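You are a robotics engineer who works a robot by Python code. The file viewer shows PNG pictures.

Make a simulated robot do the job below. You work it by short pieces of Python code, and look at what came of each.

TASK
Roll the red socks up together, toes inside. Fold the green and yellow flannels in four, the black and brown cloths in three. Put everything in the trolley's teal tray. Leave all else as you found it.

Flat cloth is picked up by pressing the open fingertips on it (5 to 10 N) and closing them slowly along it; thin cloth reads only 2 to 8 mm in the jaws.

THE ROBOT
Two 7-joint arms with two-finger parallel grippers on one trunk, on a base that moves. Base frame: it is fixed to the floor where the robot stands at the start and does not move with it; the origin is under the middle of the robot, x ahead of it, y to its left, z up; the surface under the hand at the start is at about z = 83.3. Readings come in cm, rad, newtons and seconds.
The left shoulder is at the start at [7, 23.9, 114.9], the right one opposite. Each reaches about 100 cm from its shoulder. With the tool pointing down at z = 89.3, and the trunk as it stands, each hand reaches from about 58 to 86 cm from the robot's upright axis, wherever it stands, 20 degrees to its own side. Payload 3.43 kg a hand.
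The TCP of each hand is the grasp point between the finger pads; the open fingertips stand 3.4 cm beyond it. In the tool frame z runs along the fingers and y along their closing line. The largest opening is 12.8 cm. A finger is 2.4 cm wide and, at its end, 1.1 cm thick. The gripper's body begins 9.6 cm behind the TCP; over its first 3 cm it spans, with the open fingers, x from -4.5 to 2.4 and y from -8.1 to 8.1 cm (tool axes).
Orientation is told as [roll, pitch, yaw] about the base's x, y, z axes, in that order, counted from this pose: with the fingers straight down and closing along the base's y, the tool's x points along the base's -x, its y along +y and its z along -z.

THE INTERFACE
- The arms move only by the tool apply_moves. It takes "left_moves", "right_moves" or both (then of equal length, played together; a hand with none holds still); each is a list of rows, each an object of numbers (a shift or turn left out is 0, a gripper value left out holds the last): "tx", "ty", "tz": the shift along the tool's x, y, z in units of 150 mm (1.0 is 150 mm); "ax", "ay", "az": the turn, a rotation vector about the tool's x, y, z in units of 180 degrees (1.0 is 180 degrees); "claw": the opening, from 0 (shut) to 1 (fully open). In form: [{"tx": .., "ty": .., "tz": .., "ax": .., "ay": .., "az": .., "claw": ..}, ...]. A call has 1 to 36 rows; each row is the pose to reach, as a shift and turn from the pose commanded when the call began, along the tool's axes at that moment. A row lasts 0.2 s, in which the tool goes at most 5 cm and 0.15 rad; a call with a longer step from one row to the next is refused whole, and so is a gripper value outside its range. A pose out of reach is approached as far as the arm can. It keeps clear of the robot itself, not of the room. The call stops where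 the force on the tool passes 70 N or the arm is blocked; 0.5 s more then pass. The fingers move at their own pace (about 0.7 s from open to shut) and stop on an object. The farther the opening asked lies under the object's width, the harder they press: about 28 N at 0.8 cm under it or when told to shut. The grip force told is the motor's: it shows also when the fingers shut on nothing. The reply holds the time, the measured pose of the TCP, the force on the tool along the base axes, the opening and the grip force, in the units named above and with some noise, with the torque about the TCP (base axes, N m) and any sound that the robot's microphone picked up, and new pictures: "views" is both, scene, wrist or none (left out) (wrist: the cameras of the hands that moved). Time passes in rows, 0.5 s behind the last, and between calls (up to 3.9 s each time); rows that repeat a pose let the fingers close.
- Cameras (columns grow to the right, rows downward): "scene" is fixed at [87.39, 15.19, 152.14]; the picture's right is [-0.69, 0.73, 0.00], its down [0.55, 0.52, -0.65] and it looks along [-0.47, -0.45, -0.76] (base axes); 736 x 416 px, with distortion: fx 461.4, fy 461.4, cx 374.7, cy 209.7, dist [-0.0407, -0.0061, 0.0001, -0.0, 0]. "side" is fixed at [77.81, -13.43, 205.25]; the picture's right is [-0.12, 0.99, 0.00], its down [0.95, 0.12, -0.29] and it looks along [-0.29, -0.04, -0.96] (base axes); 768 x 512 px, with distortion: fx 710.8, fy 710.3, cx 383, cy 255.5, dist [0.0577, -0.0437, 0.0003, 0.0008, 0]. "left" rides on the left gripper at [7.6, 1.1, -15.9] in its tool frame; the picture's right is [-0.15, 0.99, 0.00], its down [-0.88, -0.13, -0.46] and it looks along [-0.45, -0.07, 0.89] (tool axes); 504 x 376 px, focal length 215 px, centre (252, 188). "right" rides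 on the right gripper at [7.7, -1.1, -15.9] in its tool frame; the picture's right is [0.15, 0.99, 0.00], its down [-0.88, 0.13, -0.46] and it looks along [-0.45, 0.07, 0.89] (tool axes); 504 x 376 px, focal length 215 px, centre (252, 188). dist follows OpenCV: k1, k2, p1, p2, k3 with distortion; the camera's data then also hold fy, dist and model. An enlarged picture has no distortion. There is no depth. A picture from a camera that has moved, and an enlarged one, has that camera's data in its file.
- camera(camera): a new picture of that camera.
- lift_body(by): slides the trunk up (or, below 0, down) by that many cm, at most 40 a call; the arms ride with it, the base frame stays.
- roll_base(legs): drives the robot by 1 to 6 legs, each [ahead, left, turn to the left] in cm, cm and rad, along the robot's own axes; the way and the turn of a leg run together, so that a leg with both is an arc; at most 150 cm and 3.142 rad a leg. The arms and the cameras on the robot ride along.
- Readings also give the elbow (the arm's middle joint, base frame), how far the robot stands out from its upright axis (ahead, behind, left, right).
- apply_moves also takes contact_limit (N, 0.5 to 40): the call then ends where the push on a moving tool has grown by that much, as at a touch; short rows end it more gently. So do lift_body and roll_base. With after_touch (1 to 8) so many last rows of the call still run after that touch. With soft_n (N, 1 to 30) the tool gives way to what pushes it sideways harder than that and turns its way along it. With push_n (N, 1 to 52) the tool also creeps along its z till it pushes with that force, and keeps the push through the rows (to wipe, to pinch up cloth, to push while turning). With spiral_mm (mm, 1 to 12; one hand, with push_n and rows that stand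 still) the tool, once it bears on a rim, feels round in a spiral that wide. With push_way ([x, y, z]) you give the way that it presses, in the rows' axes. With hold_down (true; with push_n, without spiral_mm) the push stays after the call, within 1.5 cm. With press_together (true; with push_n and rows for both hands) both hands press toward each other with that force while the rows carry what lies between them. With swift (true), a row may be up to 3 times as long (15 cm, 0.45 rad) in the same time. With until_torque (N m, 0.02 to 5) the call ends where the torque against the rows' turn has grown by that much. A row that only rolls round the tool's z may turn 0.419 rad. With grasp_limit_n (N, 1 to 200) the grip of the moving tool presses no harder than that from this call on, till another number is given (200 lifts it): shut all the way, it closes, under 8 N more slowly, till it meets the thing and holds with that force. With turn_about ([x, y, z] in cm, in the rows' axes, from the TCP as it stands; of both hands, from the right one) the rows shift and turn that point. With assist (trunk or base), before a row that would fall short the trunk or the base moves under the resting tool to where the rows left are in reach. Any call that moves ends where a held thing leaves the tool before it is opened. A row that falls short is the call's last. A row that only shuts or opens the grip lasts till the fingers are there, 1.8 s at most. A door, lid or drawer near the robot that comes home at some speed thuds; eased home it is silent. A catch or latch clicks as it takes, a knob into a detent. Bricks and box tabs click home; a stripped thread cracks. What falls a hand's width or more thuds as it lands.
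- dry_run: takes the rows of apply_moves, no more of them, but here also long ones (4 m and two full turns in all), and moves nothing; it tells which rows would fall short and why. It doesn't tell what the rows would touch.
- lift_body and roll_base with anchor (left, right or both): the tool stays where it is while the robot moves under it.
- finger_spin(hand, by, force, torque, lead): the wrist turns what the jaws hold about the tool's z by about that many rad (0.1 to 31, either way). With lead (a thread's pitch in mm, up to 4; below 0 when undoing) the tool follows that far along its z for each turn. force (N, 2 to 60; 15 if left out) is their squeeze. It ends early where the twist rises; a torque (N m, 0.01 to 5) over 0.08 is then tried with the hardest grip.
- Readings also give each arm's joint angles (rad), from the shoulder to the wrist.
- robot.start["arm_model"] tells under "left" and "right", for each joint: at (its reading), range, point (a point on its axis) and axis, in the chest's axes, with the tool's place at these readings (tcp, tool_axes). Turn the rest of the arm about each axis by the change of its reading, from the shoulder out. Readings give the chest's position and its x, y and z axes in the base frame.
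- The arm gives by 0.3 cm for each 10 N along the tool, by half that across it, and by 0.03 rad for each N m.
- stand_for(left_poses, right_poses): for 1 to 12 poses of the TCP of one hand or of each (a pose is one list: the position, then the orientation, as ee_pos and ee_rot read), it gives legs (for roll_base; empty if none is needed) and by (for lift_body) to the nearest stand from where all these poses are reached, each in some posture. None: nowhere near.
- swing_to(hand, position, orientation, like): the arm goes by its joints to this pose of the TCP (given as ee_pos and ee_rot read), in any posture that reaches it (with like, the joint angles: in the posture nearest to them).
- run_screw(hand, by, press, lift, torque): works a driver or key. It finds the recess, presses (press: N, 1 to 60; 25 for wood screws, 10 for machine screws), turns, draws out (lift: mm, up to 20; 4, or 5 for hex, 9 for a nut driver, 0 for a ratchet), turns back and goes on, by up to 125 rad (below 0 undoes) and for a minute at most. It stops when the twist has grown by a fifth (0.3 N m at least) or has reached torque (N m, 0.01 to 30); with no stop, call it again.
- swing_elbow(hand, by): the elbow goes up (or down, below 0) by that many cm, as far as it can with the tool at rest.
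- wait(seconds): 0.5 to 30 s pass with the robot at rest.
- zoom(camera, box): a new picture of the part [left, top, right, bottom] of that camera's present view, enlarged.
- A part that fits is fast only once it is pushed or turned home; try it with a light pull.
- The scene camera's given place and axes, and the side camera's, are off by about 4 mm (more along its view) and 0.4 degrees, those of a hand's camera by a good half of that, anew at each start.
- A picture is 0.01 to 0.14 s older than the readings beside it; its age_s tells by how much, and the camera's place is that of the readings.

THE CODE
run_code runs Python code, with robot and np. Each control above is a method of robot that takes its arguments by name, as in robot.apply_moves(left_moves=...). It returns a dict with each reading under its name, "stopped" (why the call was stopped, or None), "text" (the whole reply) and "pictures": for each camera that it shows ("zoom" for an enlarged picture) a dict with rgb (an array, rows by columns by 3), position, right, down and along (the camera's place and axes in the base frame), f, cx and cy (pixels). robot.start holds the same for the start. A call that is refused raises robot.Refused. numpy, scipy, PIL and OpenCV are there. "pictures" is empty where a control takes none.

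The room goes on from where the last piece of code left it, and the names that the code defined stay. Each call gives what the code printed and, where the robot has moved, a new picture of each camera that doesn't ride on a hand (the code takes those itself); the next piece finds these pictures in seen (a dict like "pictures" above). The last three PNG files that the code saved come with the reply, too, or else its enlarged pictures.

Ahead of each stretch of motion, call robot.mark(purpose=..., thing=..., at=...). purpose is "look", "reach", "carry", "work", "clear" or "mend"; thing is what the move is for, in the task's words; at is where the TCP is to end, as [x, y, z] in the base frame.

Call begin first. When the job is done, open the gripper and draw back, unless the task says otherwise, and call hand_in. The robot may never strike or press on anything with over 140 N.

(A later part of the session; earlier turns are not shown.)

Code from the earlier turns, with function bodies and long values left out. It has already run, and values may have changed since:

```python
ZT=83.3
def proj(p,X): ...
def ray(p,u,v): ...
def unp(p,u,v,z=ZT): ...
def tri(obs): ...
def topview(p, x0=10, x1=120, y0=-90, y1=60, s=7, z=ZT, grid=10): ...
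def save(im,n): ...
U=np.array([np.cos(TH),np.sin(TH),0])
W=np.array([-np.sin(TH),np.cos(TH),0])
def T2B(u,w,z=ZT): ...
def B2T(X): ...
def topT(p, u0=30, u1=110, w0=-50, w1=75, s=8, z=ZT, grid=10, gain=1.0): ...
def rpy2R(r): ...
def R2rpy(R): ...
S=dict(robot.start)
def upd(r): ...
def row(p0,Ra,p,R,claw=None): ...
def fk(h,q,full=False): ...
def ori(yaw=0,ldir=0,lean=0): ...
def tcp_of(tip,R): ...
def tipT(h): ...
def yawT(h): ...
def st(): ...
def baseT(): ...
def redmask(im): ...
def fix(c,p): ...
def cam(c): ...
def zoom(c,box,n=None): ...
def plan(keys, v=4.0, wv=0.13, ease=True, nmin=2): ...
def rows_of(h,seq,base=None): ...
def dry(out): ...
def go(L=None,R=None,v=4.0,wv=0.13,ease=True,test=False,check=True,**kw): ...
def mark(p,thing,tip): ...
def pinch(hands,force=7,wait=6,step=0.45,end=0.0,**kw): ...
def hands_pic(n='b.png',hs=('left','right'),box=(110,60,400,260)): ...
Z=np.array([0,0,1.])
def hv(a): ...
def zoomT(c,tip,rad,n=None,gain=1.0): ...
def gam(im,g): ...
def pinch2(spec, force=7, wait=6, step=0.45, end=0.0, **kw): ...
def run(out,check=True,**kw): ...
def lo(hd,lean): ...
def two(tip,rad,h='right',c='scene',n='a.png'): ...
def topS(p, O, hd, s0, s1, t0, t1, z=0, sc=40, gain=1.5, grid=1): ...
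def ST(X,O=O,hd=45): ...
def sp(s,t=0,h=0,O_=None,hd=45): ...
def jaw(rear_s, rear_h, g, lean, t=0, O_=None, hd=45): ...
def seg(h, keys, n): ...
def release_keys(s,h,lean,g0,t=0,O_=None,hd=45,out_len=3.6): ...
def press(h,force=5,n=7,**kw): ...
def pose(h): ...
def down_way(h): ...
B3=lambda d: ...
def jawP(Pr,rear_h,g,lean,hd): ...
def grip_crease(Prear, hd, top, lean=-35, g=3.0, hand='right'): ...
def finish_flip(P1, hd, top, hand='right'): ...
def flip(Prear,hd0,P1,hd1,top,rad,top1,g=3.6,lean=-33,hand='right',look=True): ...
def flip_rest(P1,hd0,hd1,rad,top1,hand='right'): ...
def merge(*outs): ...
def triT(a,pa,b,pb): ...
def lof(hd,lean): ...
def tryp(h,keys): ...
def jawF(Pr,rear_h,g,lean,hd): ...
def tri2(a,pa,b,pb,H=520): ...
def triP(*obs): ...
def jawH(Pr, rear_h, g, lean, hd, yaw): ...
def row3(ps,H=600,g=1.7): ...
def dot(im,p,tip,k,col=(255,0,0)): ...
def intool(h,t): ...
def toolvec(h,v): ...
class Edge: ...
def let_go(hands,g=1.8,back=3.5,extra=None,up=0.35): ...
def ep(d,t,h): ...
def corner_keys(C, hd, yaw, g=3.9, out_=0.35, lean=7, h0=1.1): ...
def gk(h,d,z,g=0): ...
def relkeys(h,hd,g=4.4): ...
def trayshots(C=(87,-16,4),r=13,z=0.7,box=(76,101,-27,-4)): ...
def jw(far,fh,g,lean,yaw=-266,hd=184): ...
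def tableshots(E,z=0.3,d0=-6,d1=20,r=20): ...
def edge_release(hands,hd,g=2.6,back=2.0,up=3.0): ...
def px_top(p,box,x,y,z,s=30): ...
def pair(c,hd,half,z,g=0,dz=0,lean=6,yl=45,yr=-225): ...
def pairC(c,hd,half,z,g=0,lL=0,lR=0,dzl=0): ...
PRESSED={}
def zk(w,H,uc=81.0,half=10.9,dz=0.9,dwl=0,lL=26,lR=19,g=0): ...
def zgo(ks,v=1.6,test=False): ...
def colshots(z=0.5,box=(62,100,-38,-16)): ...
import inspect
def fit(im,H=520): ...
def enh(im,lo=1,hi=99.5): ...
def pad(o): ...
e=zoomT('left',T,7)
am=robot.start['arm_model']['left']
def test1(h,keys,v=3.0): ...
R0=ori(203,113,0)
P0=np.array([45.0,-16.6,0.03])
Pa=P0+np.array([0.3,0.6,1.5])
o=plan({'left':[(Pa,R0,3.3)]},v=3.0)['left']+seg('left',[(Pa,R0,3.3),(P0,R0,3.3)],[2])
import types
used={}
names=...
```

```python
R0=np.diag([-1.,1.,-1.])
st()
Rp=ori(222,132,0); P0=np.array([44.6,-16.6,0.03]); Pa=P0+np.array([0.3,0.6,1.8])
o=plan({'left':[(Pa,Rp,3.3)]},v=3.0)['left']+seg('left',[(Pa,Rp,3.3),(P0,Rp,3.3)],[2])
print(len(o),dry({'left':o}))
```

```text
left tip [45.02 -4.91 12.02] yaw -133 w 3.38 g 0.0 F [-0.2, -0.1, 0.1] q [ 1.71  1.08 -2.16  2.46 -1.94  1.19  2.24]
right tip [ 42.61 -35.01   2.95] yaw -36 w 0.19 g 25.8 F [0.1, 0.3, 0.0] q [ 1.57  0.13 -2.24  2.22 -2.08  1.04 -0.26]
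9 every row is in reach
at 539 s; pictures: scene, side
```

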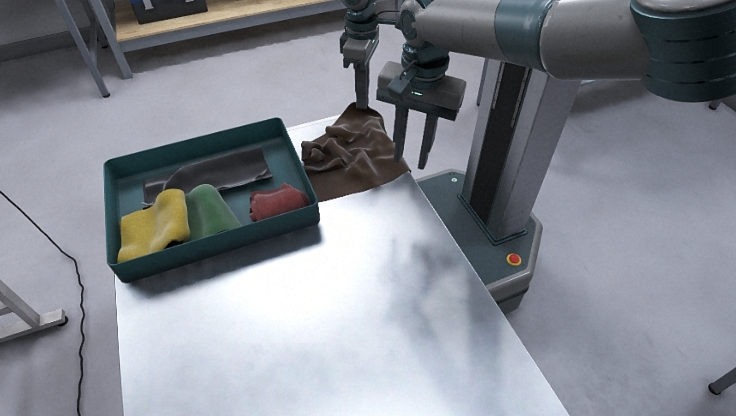

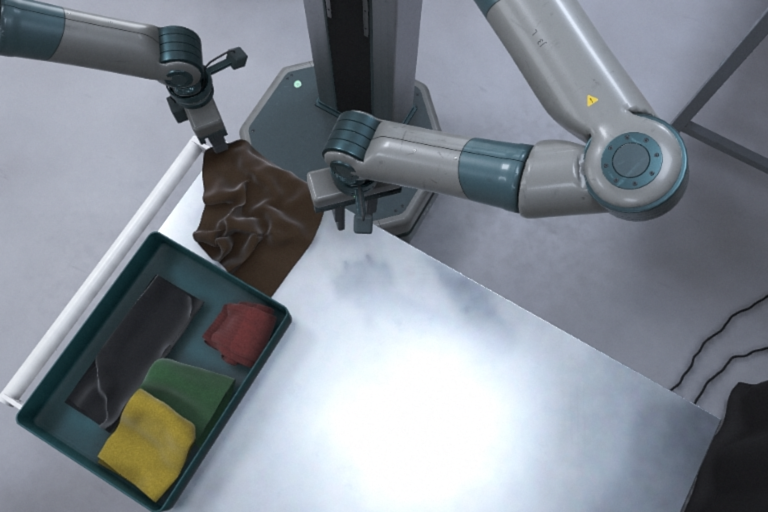

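```python
mark('mend','brown cloth',P0)
run({'left':o}); st()
```

```text
left tip [ 44.66 -16.61   0.17] yaw -138 w 3.27 g 0.0 F [0.7, 0.7, 3.4] q [ 1.4   0.64 -2.15  2.27 -2.16  1.18  2.52]
right tip [ 42.6  -35.03   2.94] yaw -36 w 0.19 g 25.5 F [0.0, 0.2, 0.1] q [ 1.57  0.13 -2.25  2.22 -2.09  1.04 -0.26]
at 542 s; pictures: scene, side
```

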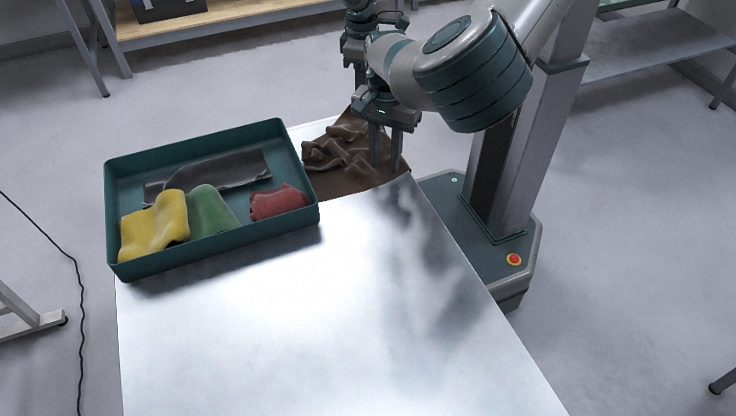

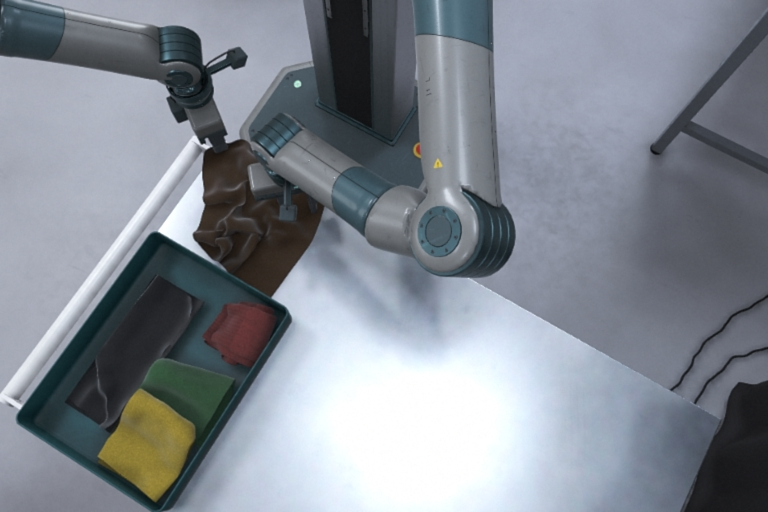

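```python
PRESSED['left']=3.4
t=tipT('left'); Rl=pose('left')[1]; Rr=pose('right')[1]
P1=np.array([56.5,-7.5,t[2]-0.02])
mark('mend','brown cloth',P1)
o=plan({'left':[(P1,Rl,3.3)],'right':[(np.array([45.3,-28.2,2.5]),Rr,0)]},v=1.6)
print(len(o['left']),dry(o))
run(o); st()
def brownshots(box=(36,66,-36,4)):
    s_=zoomT('side',np.array([50,-16,0.5]),22); b=zoomT('scene',np.array([50,-16,0.5]),20); r=cam('right'); l=cam('left')
    save(np.hstack([topT(x,*box,s=16,z=ZT+0.1,grid=2,gain=1.6) for x in (s_,r,l)]),'a.png'); save(fit(gam(b['rgb'],1.4),620),'b.png'); return s_,b,r,l
brownshots();
```

```text
11 every row is in reach
left tip [56.5  -7.6   0.06] yaw -138 w 3.27 g 0.1 F [-1.8, -0.9, 5.3] q [ 1.51  0.78 -2.17  1.96 -1.89  1.01  2.02]
right tip [ 45.26 -28.21   2.55] yaw -36 w 0.19 g 25.4 F [-0.4, 0.1, 0.0] q [ 1.57  0.   -2.19  2.04 -1.94  1.01 -0.35]
at 545 s; pictures: scene, side, a.png, b.png
```

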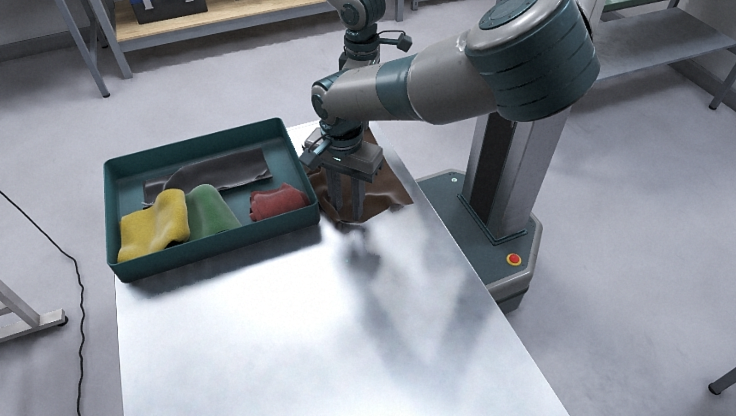

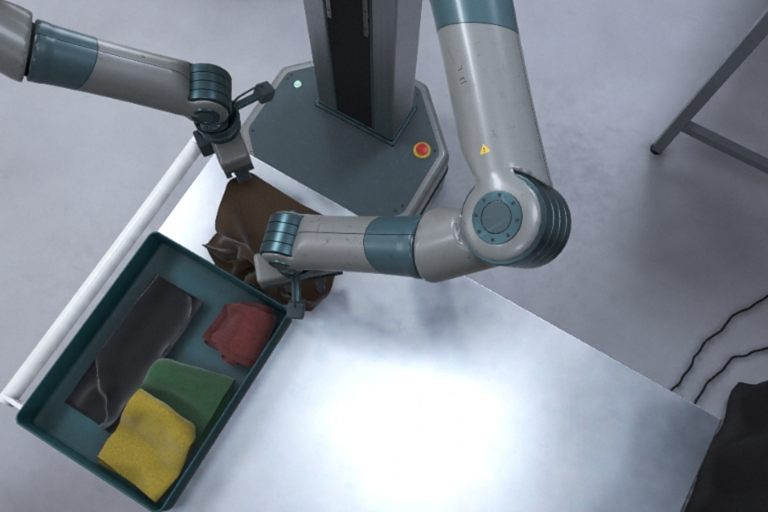

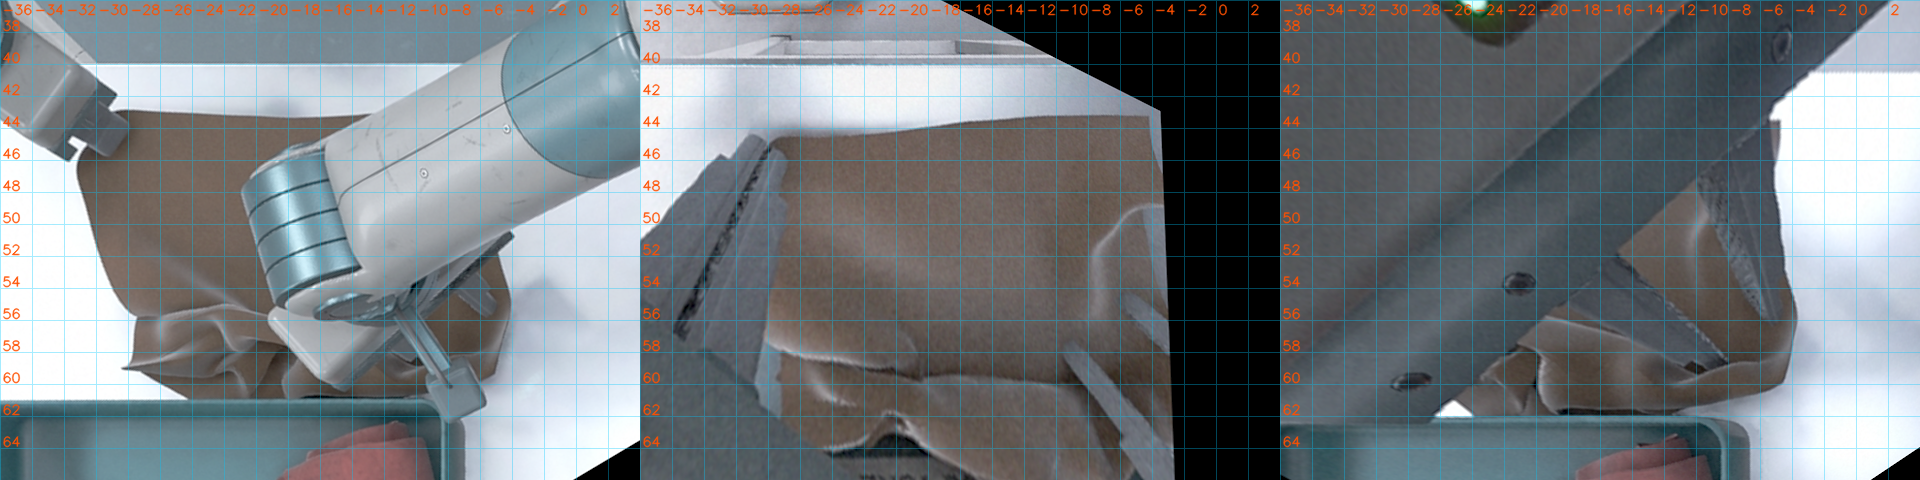

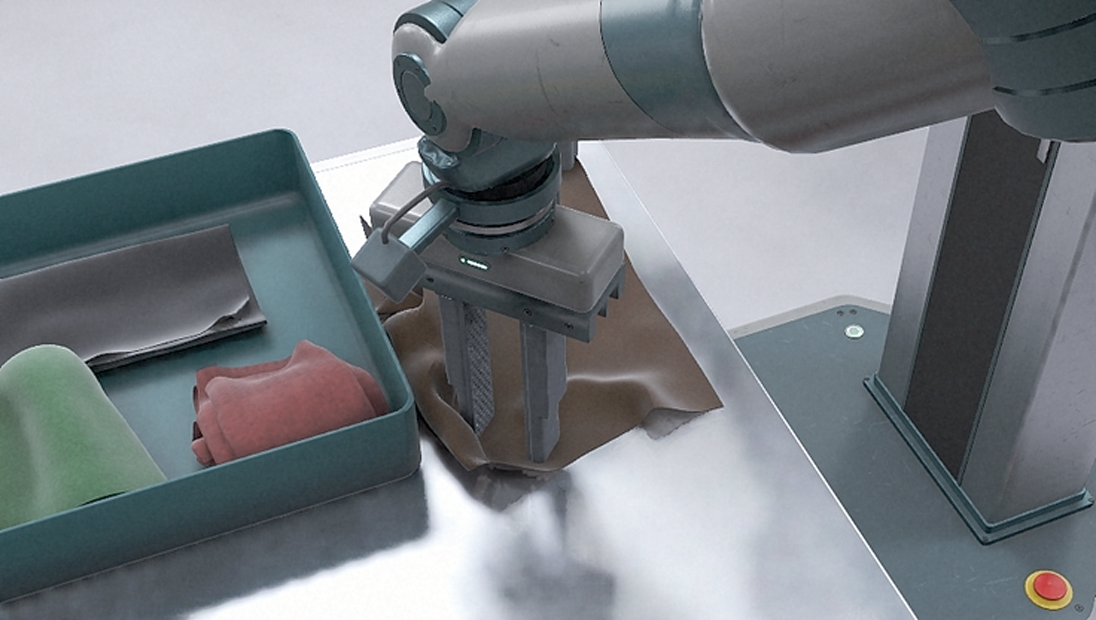

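```python
b=zoomT('scene',np.array([44.5,-6,0.1]),5); l=zoomT('left',np.array([44.5,-6,0.1]),5); r=zoomT('right',np.array([44.5,-6,0.1]),5)
save(np.hstack([topT(x,40,52,-11,-1,s=55,z=ZT+0.1,grid=1,gain=1.5) for x in (b,l,r)]),'a.png')
```

```text
at 545 s; pictures: a.png
```

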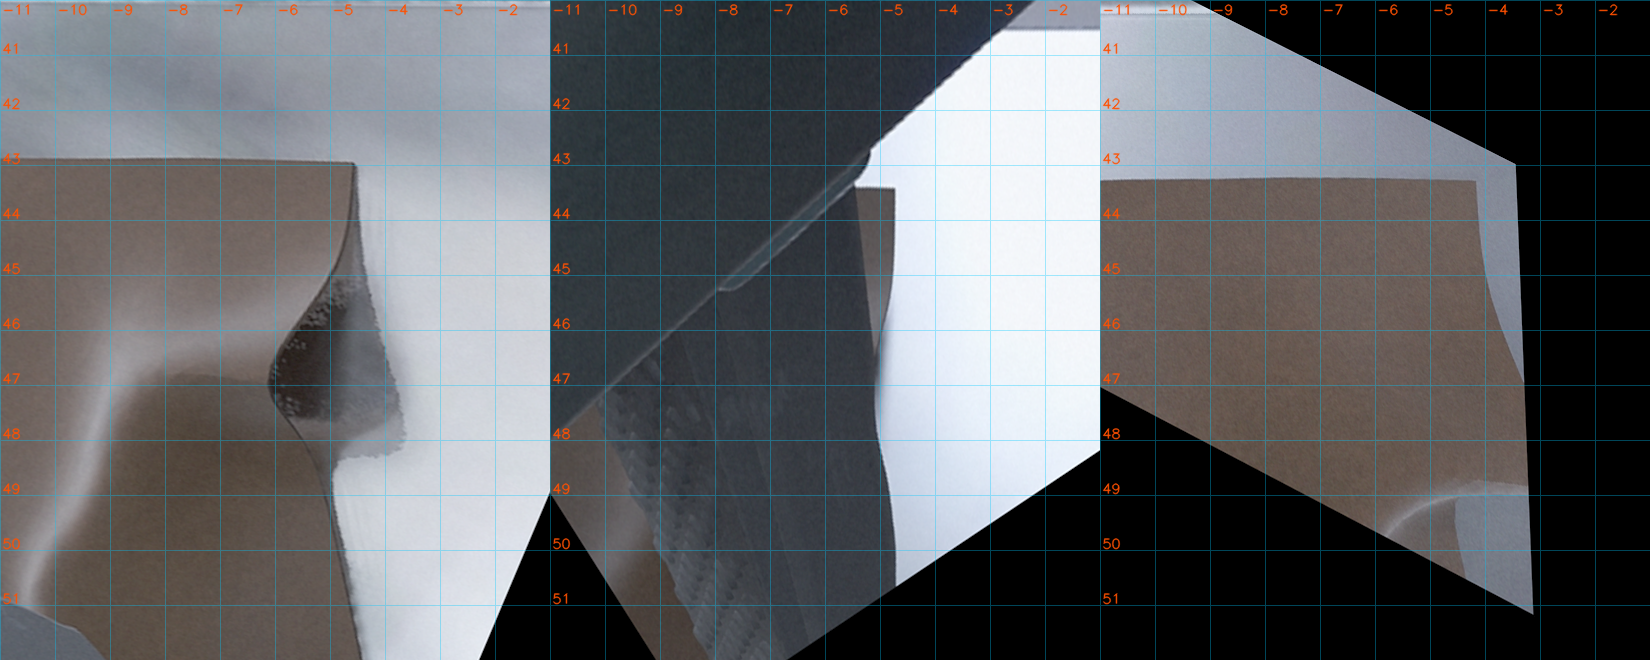

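```python
PRESSED['left']=5.3
Ac=np.array([43.15,-4.55]); dA=-46
kL=corner_keys(Ac,dA,dA+270,g=3.3,out_=0.25,lean=3,h0=0.7)
t=tipT('left'); Rl=pose('left')[1]; Rk=kL[-1][1]; tk=kL[-1][0]
rows=seg('left',[(t,Rl,3.3),(t+np.array([-0.3,0.2,2.8]),Rl,3.3),(t+np.array([-3.5,0.8,4.5]),Rl,3.3),(tk+np.array([1.5,-0.2,3.3]),Rk,3.3),(tk+1.2*Z,Rk,3.3)],[2,1,3,2])
mark('reach','brown cloth',tk)
run({'left':rows}); PRESSED.clear(); st()
b=zoomT('scene',np.array([44.5,-6,0.1]),5); l=zoomT('left',np.array([44.5,-6,0.1]),5); r=zoomT('right',np.array([44.5,-6,0.1]),5)
save(np.hstack([topT(x,39,51,-11,-1,s=55,z=ZT+0.1,grid=1,gain=1.5) for x in (b,l,r)]),'a.png')
```

```text
left tip [44.1  -5.47  1.89] yaw -136 w 3.27 g 0.1 F [0.1, -0.3, 0.7] q [ 1.42  1.02 -2.15  2.35 -2.21  1.11  2.26]
right tip [ 45.29 -28.2    2.54] yaw -36 w 0.19 g 26.1 F [-0.4, -0.3, 0.2] q [ 1.57  0.   -2.19  2.03 -1.94  1.01 -0.35]
at 547 s; pictures: scene, side, a.png
```

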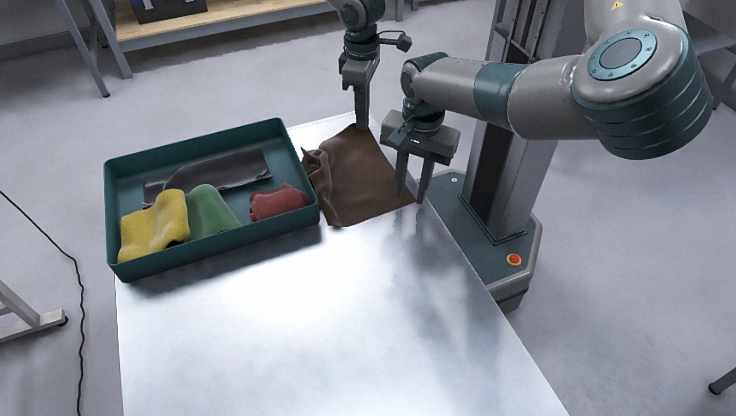

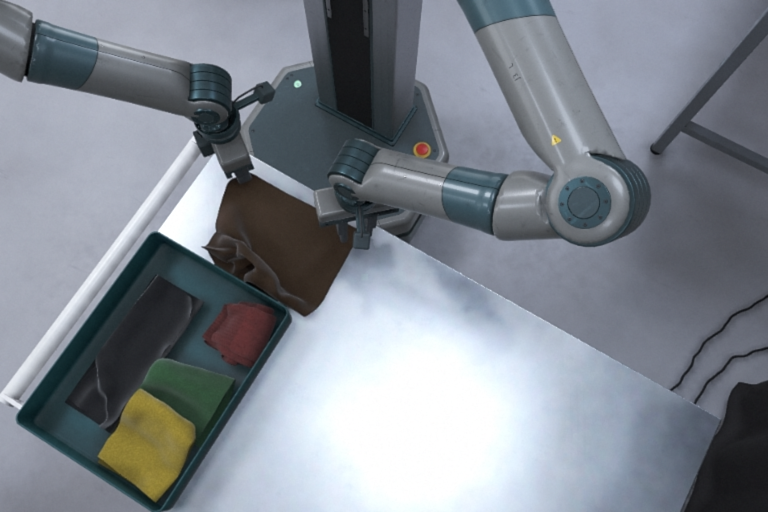

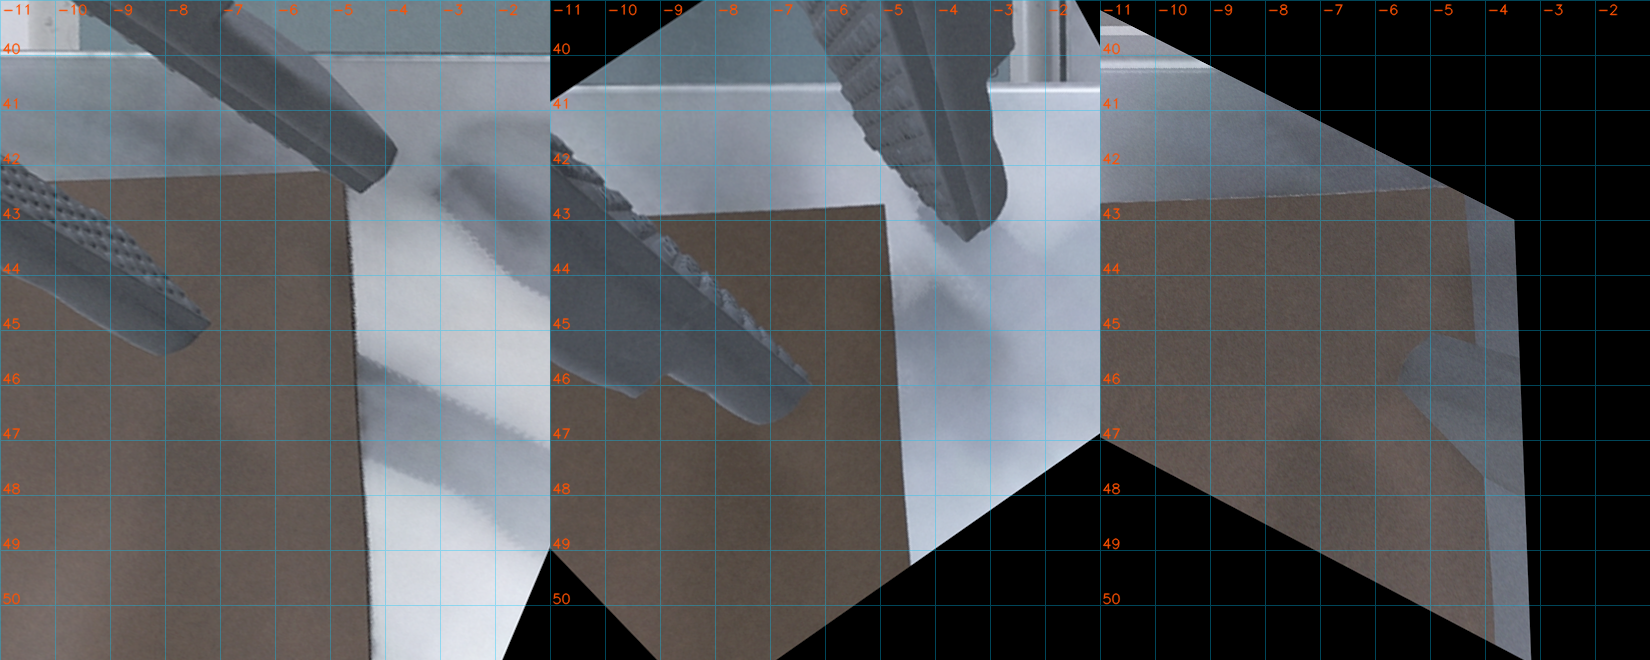

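```python
Ac=np.array([42.5,-4.85]); dA=-44
kL=corner_keys(Ac,dA,dA+270,g=3.3,out_=0.25,lean=3,h0=0.7)
mark('reach','brown cloth',kL[-1][0])
run({'left':seg('left',[(tipT('left'),pose('left')[1],3.3),kL[-1]],[2])})
pinch2({'left':1.55*hv(dA)},force=7,wait=4,step=0.4)
st()
a=zoomT('left',np.array([44.5,-7,0.5]),5); b=zoomT('scene',np.array([44.5,-7,0.5]),5)
save(np.hstack([fit(gam(a['rgb'],1.5),560),fit(gam(b['rgb'],1.5),560)]),'a.png')
```

```text
left tip [44.65 -6.9   0.16] yaw -134 w 0.16 g 16.8 F [-0.8, 1.6, 6.5] q [ 1.37  0.96 -2.14  2.31 -2.24  1.1   2.33]
right tip [ 45.27 -28.2    2.54] yaw -36 w 0.19 g 25.3 F [-0.2, -0.3, -0.2] q [ 1.57  0.   -2.19  2.03 -1.94  1.01 -0.35]
at 551 s; pictures: scene, side, a.png
```

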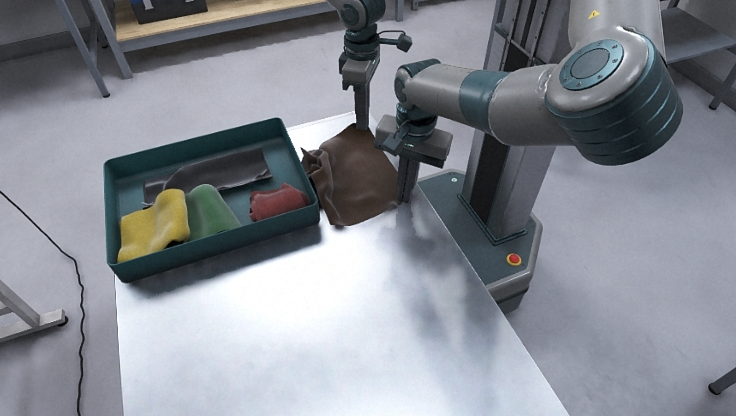

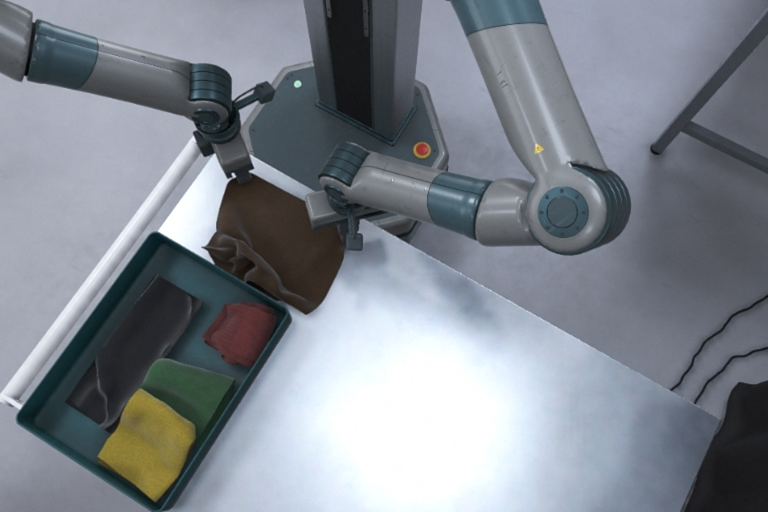

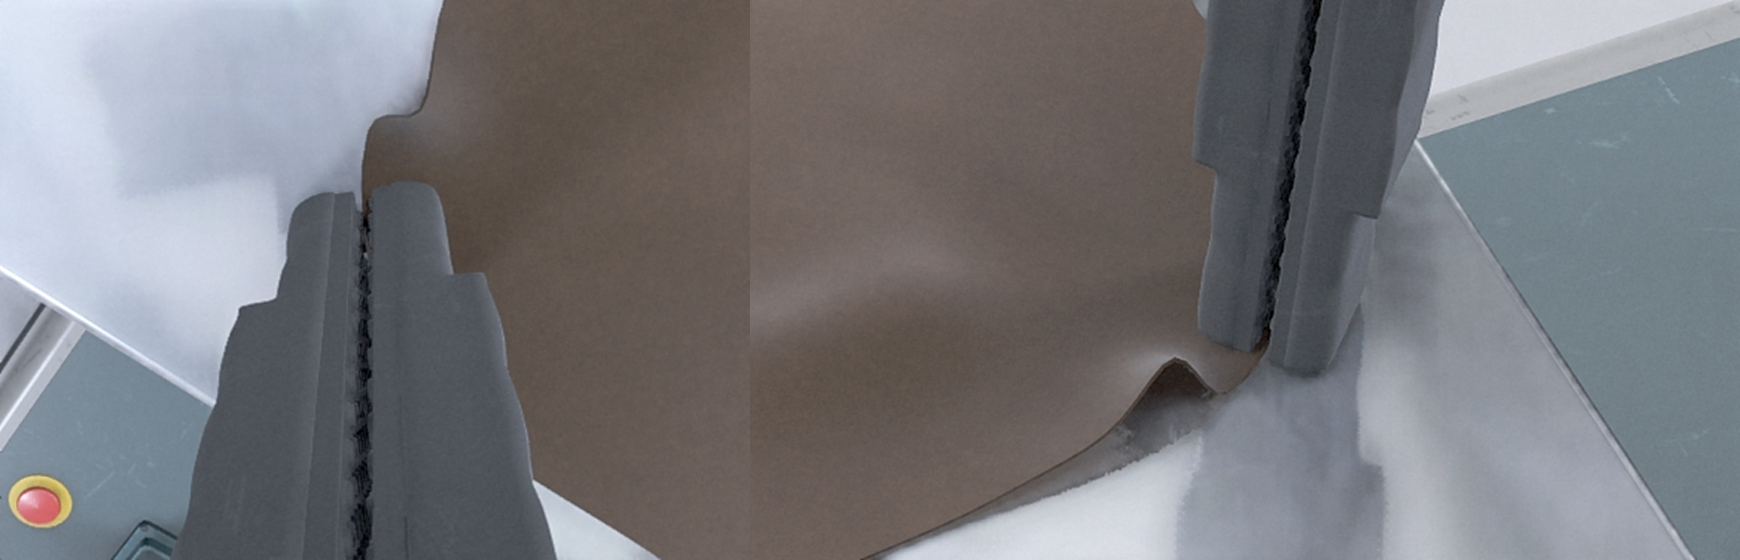

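```python
PRESSED['left']=6.5
hf=10.65
ks=[pairC((46.8,-17.5),-3,hf,6),pairC((51.5,-17.3),-12,hf,21),pairC((53.5,-18),-22,hf,39)]
# keep the hands' own offsets from the nominal yaw
ks=[(k[0],(k[1][0],ori(h_-45+6,180,0),0)) for k,h_ in zip(ks,(-3,-12,-22))]
mark('carry','brown cloth',ks[-1][0][0])
o=plan({'left':[k[0] for k in ks],'right':[k[1] for k in ks]},v=2.6)
print(len(o['left']),dry(o))
run(o); PRESSED.clear(); st()
b=zoomT('scene',np.array([53,-18,22.]),26); s_=zoomT('side',np.array([53,-18,20.]),22)
save(np.hstack([fit(gam(b['rgb'],1.5),560),fit(gam(s_['rgb'],1.5),560)]),'a.png')
```

```text
18 every row is in reach
left tip [57.67 -8.15 38.95] yaw -157 w 0.16 g 17.0 F [0.5, 0.6, -0.7] q [ 2.1   0.86 -1.81  2.02 -1.19  1.58  1.51]
right tip [ 49.48 -27.9   39.01] yaw -61 w 0.19 g 25.3 F [-0.2, 0.3, -0.2] q [ 2.12  0.16 -1.7   1.95 -1.08  1.36 -0.37]
at 556 s; pictures: scene, side, a.png
```

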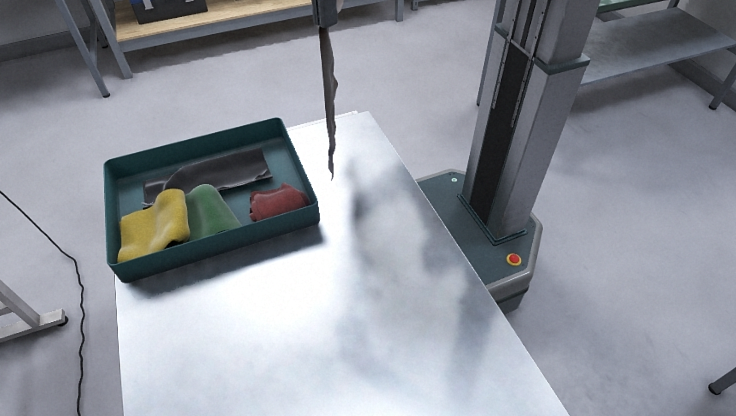

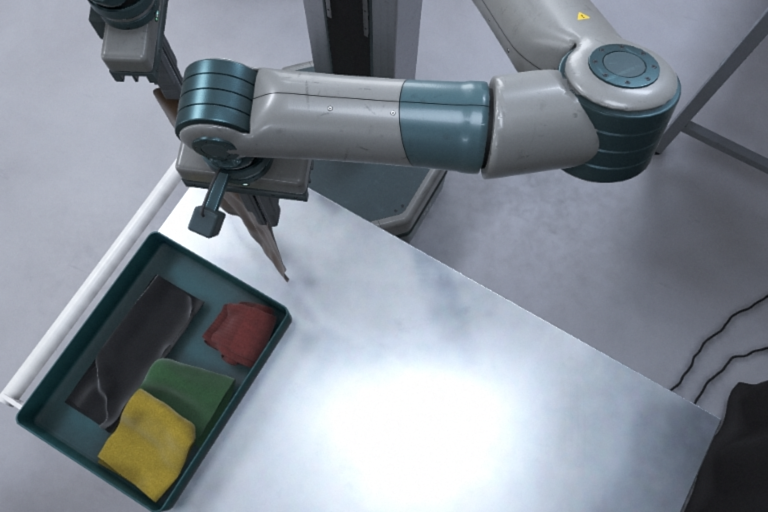

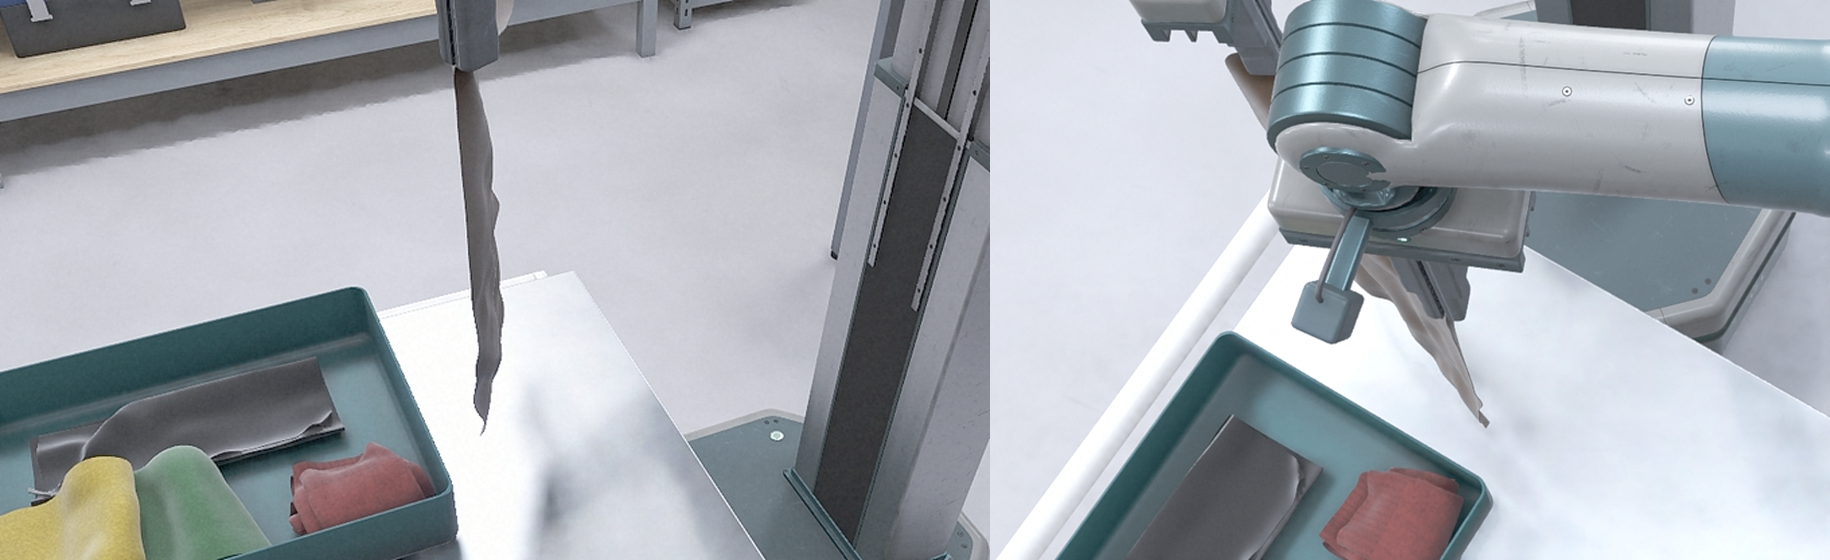

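```python
print(triP((b,483,433,560/416),(s_,1487-990,427,560/512)))
l=cam('left'); r=cam('right')
save(np.hstack([fit(gam(l['rgb'],1.3),650),fit(gam(r['rgb'],1.3),650)]),'a.png')
```

```text
(array([58.2 , -9.16,  8.74]), array([0.1, 0.1]))
at 557 s; pictures: a.png
```

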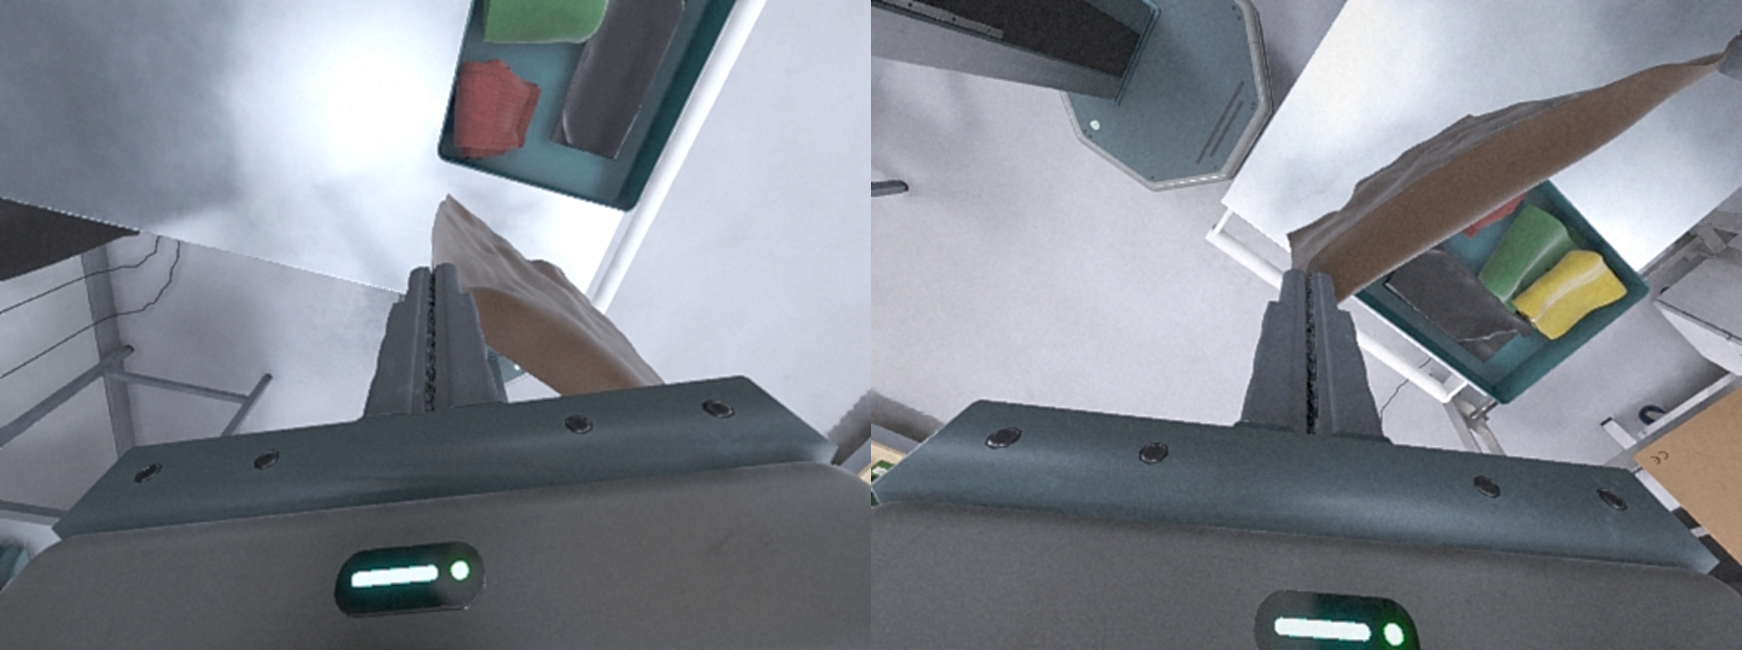

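```python
def pb(c,h_,z,lL=0,lR=0,dz=0,dwl=0,half=10.65,g=0):
    c=np.array([c[0],c[1],0.]); e=hv(h_+90)
    return (c+half*e+(z+dz)*Z+np.array([0,dwl,0]),ori(h_+225,180,lL),g),(c-half*e+z*Z,ori(h_-39,180,lR),g)
def zb(w,H,dz=0,dwl=0,uc=80.8,half=10.65): return pb((uc,w),-90,H,26,19,dz,dwl,half)
ks=[pb((62,-21.5),-45,39.5,5,4),pb((72,-26.5),-70,39.3,15,11),zb(-30.7,38.0)]
mark('carry','brown cloth',ks[-1][1][0])
zgo(ks,v=2.6,test=True)
zgo(ks,v=2.6); st()
a,b,l,r=colshots()
```

```text
18 every row is in reach
left tip [ 91.34 -30.78  37.89] yaw 138 w 0.16 g 15.9 F [-0.2, 0.4, 0.0] q [ 1.95  0.1  -2.    1.03 -1.4   1.15  0.11]
right tip [ 70.19 -30.81  37.93] yaw -131 w 0.19 g 25.6 F [-0.2, -0.7, -0.3] q [ 2.18  0.15 -2.02  1.69 -1.32  1.15  0.55]
at 563 s; pictures: scene, side, a.png, b.png
```

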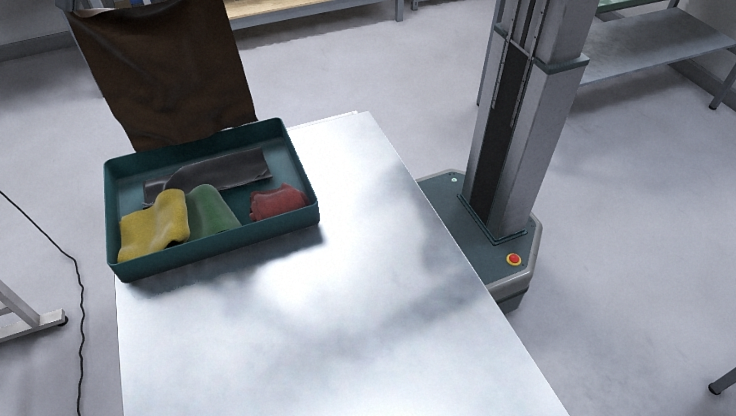

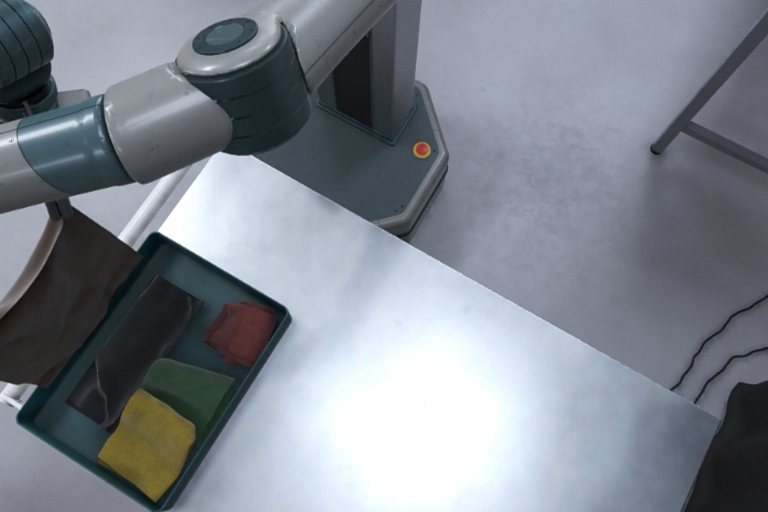

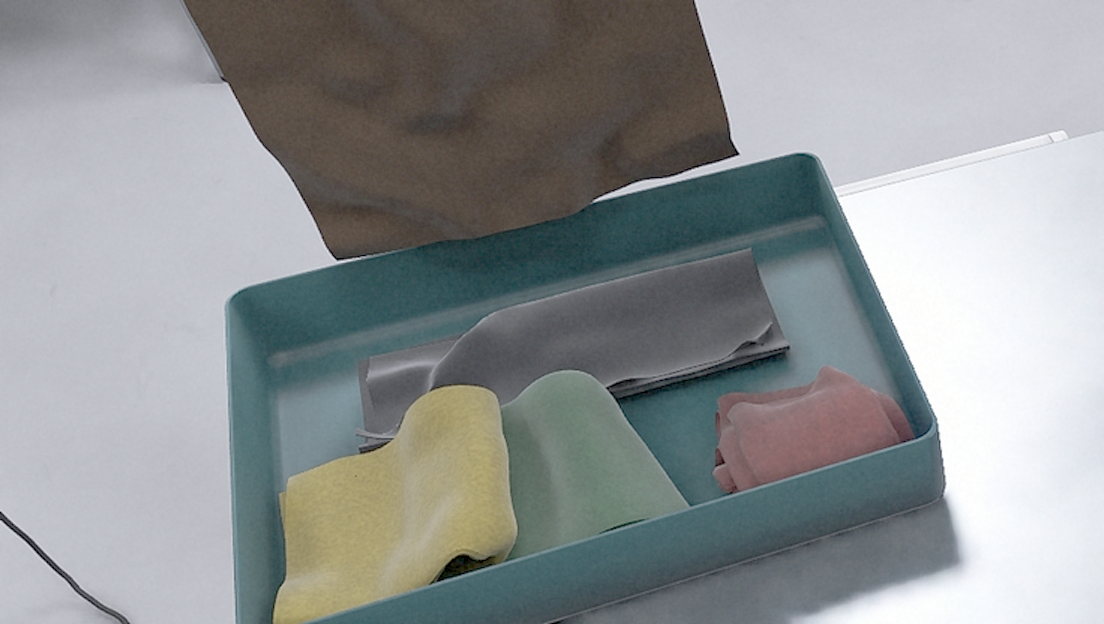

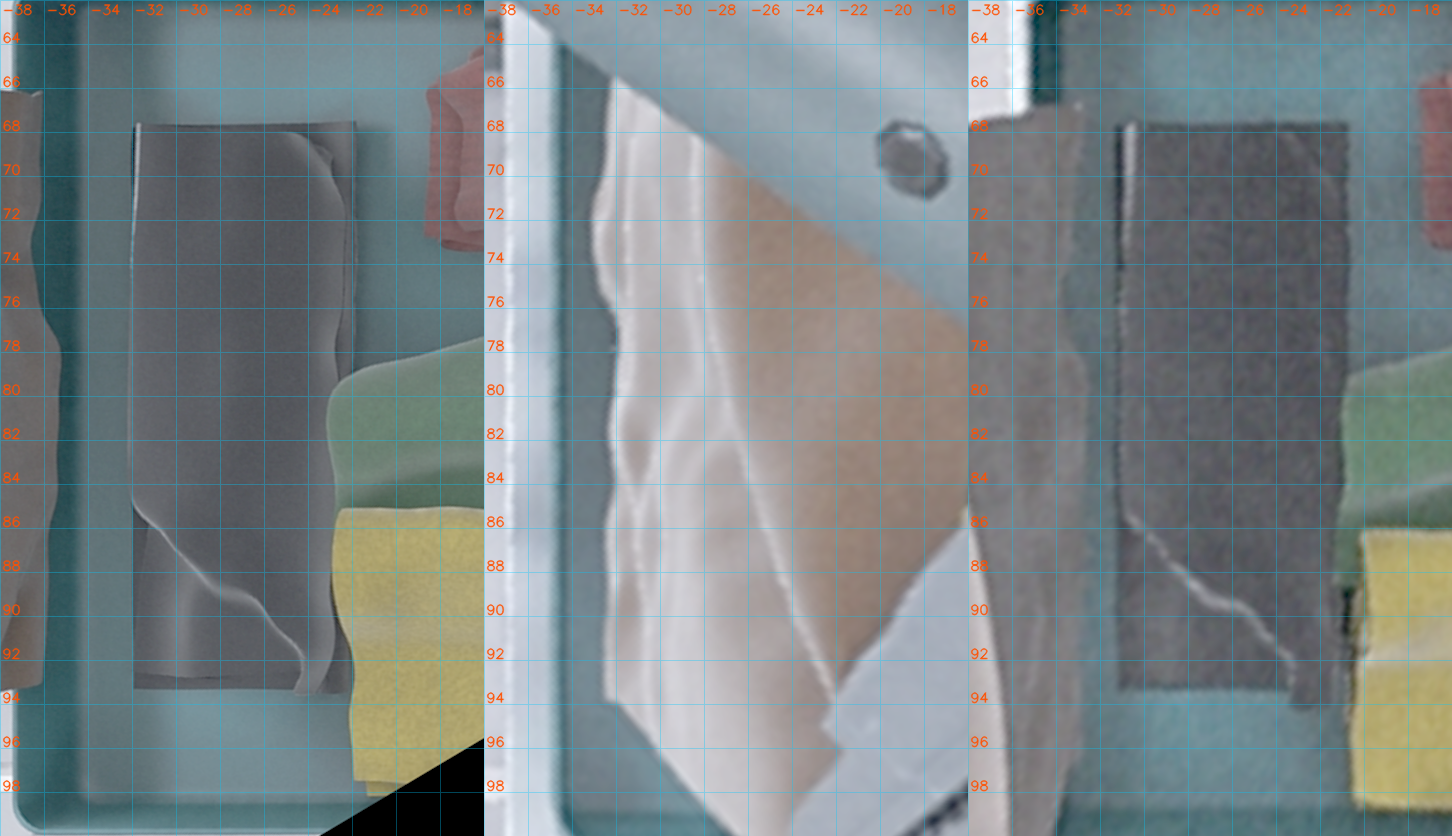

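```python
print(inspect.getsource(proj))
def pxT(p,u,w,h): return np.array(proj(p,T2B(np.array([u,w,h+ZT])))).ravel()[:2]
for (x,y),(u,w) in (((336,260),(93.3,-36.1)),((738,153),(66.2,-36.15)),((585,208),(78.3,-35.2))):
    q=pxT(b,u,w,0.5); print(triP((a,x,y,1.5),(b,q[0],q[1],1)))
e=zoomT('scene',np.array([80,-31,23.]),22); save(fit(gam(e['rgb'],2.0),700),'a.png')
```

```text
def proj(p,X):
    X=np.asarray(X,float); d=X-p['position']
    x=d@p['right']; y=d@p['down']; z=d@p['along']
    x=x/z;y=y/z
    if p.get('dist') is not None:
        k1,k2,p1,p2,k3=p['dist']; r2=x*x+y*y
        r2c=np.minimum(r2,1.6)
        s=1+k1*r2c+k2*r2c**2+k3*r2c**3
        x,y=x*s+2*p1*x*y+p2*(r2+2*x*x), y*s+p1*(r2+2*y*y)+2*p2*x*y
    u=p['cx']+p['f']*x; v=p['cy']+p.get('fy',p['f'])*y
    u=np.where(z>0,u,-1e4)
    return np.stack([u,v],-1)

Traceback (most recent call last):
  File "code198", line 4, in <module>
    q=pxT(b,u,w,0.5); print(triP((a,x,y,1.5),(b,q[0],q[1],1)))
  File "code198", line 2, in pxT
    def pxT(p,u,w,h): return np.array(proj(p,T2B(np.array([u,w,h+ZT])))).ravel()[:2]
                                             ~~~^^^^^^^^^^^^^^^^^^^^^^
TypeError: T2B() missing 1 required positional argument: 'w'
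at 563 s; pictures: none, as the robot has not moved
```

```python
def pxT(p,u,w,h): return np.array(proj(p,u*U+w*W+(h+ZT)*Z)).ravel()[:2]
for (x,y),(u,w) in (((336,260),(93.3,-36.1)),((738,153),(66.2,-36.15)),((585,208),(78.3,-35.2))):
    q=pxT(b,u,w,0.5); print(triP((a,x,y,1.5),(b,q[0],q[1],1)))
e=zoomT('scene',np.array([80,-31,23.]),22); save(fit(gam(e['rgb'],2.0),700),'a.png')
```

```text
(array([ 91.79, -32.91,   7.61]), array([0.48, 0.48]))
(array([ 66.68, -32.48,   8.51]), array([0.15, 0.15]))
(array([ 77.35, -32.04,   7.56]), array([0.8, 0.8]))
at 563 s; pictures: a.png
```

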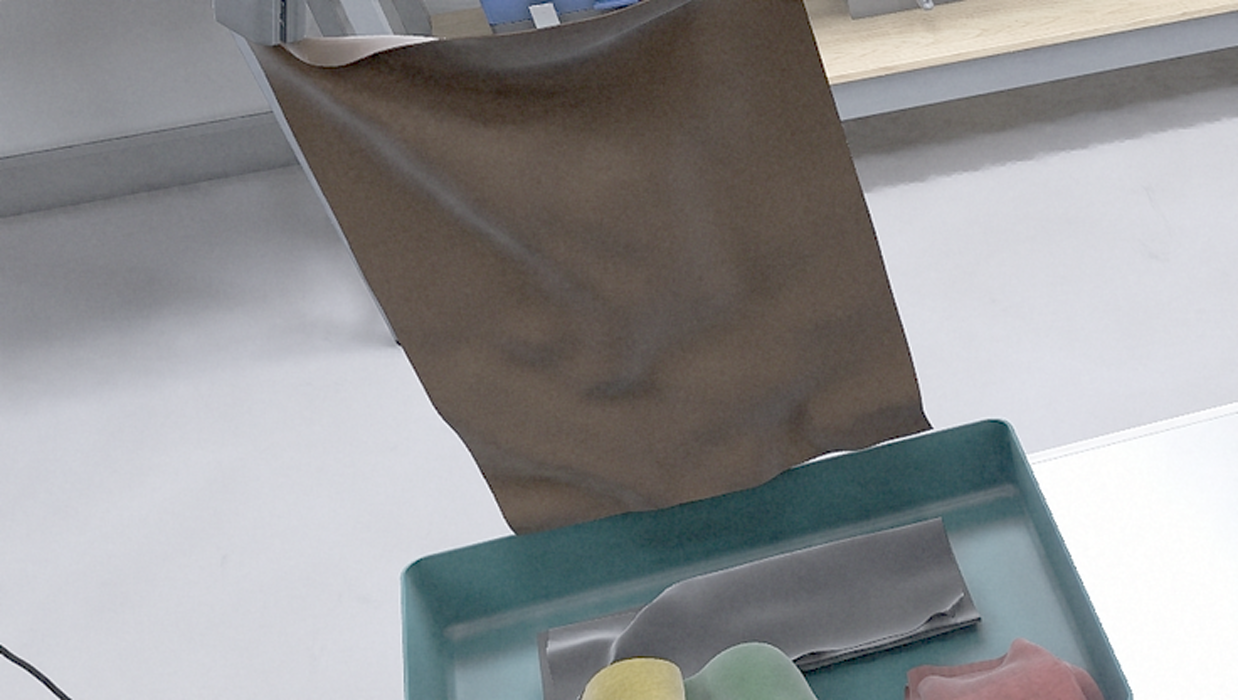

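```python
def zb(w,H,dz=0.9,dwl=0,uc=79.3,half=10.7,lL=13,lR=13): return pb((uc,w),-90,H,lL,lR,dz,dwl,half)
allk=[zb(-30.3,33.2),zb(-30.3,30.6),zb(-27,27.9),zb(-23.2,24.1),zb(-20.7,20.3),zb(-23.2,19.0),zb(-27,15),zb(-31,10.6),zb(-28,7),zb(-24,2.8)]
zgo(allk,v=3,test=True)
mark('work','brown cloth',allk[0][1][0])
zgo(allk[:1],v=1.2); st()
a,b,l,r=colshots()
e=zoomT('scene',np.array([80,-31,18.]),22); save(fit(gam(e['rgb'],2.0),700),'c.png')
```

```text
18 every row is in reach
left tip [ 90.06 -30.32  34.19] yaw 136 w 0.16 g 17.0 F [0.0, 0.2, -0.1] q [ 1.85  0.02 -1.95  0.74 -1.25  1.35 -0.11]
right tip [ 68.59 -30.3   33.25] yaw -130 w 0.19 g 25.8 F [0.0, -0.6, -0.2] q [ 2.1   0.14 -2.02  1.68 -1.29  1.15  0.53]
at 566 s; pictures: scene, side, a.png, b.png, c.png
```

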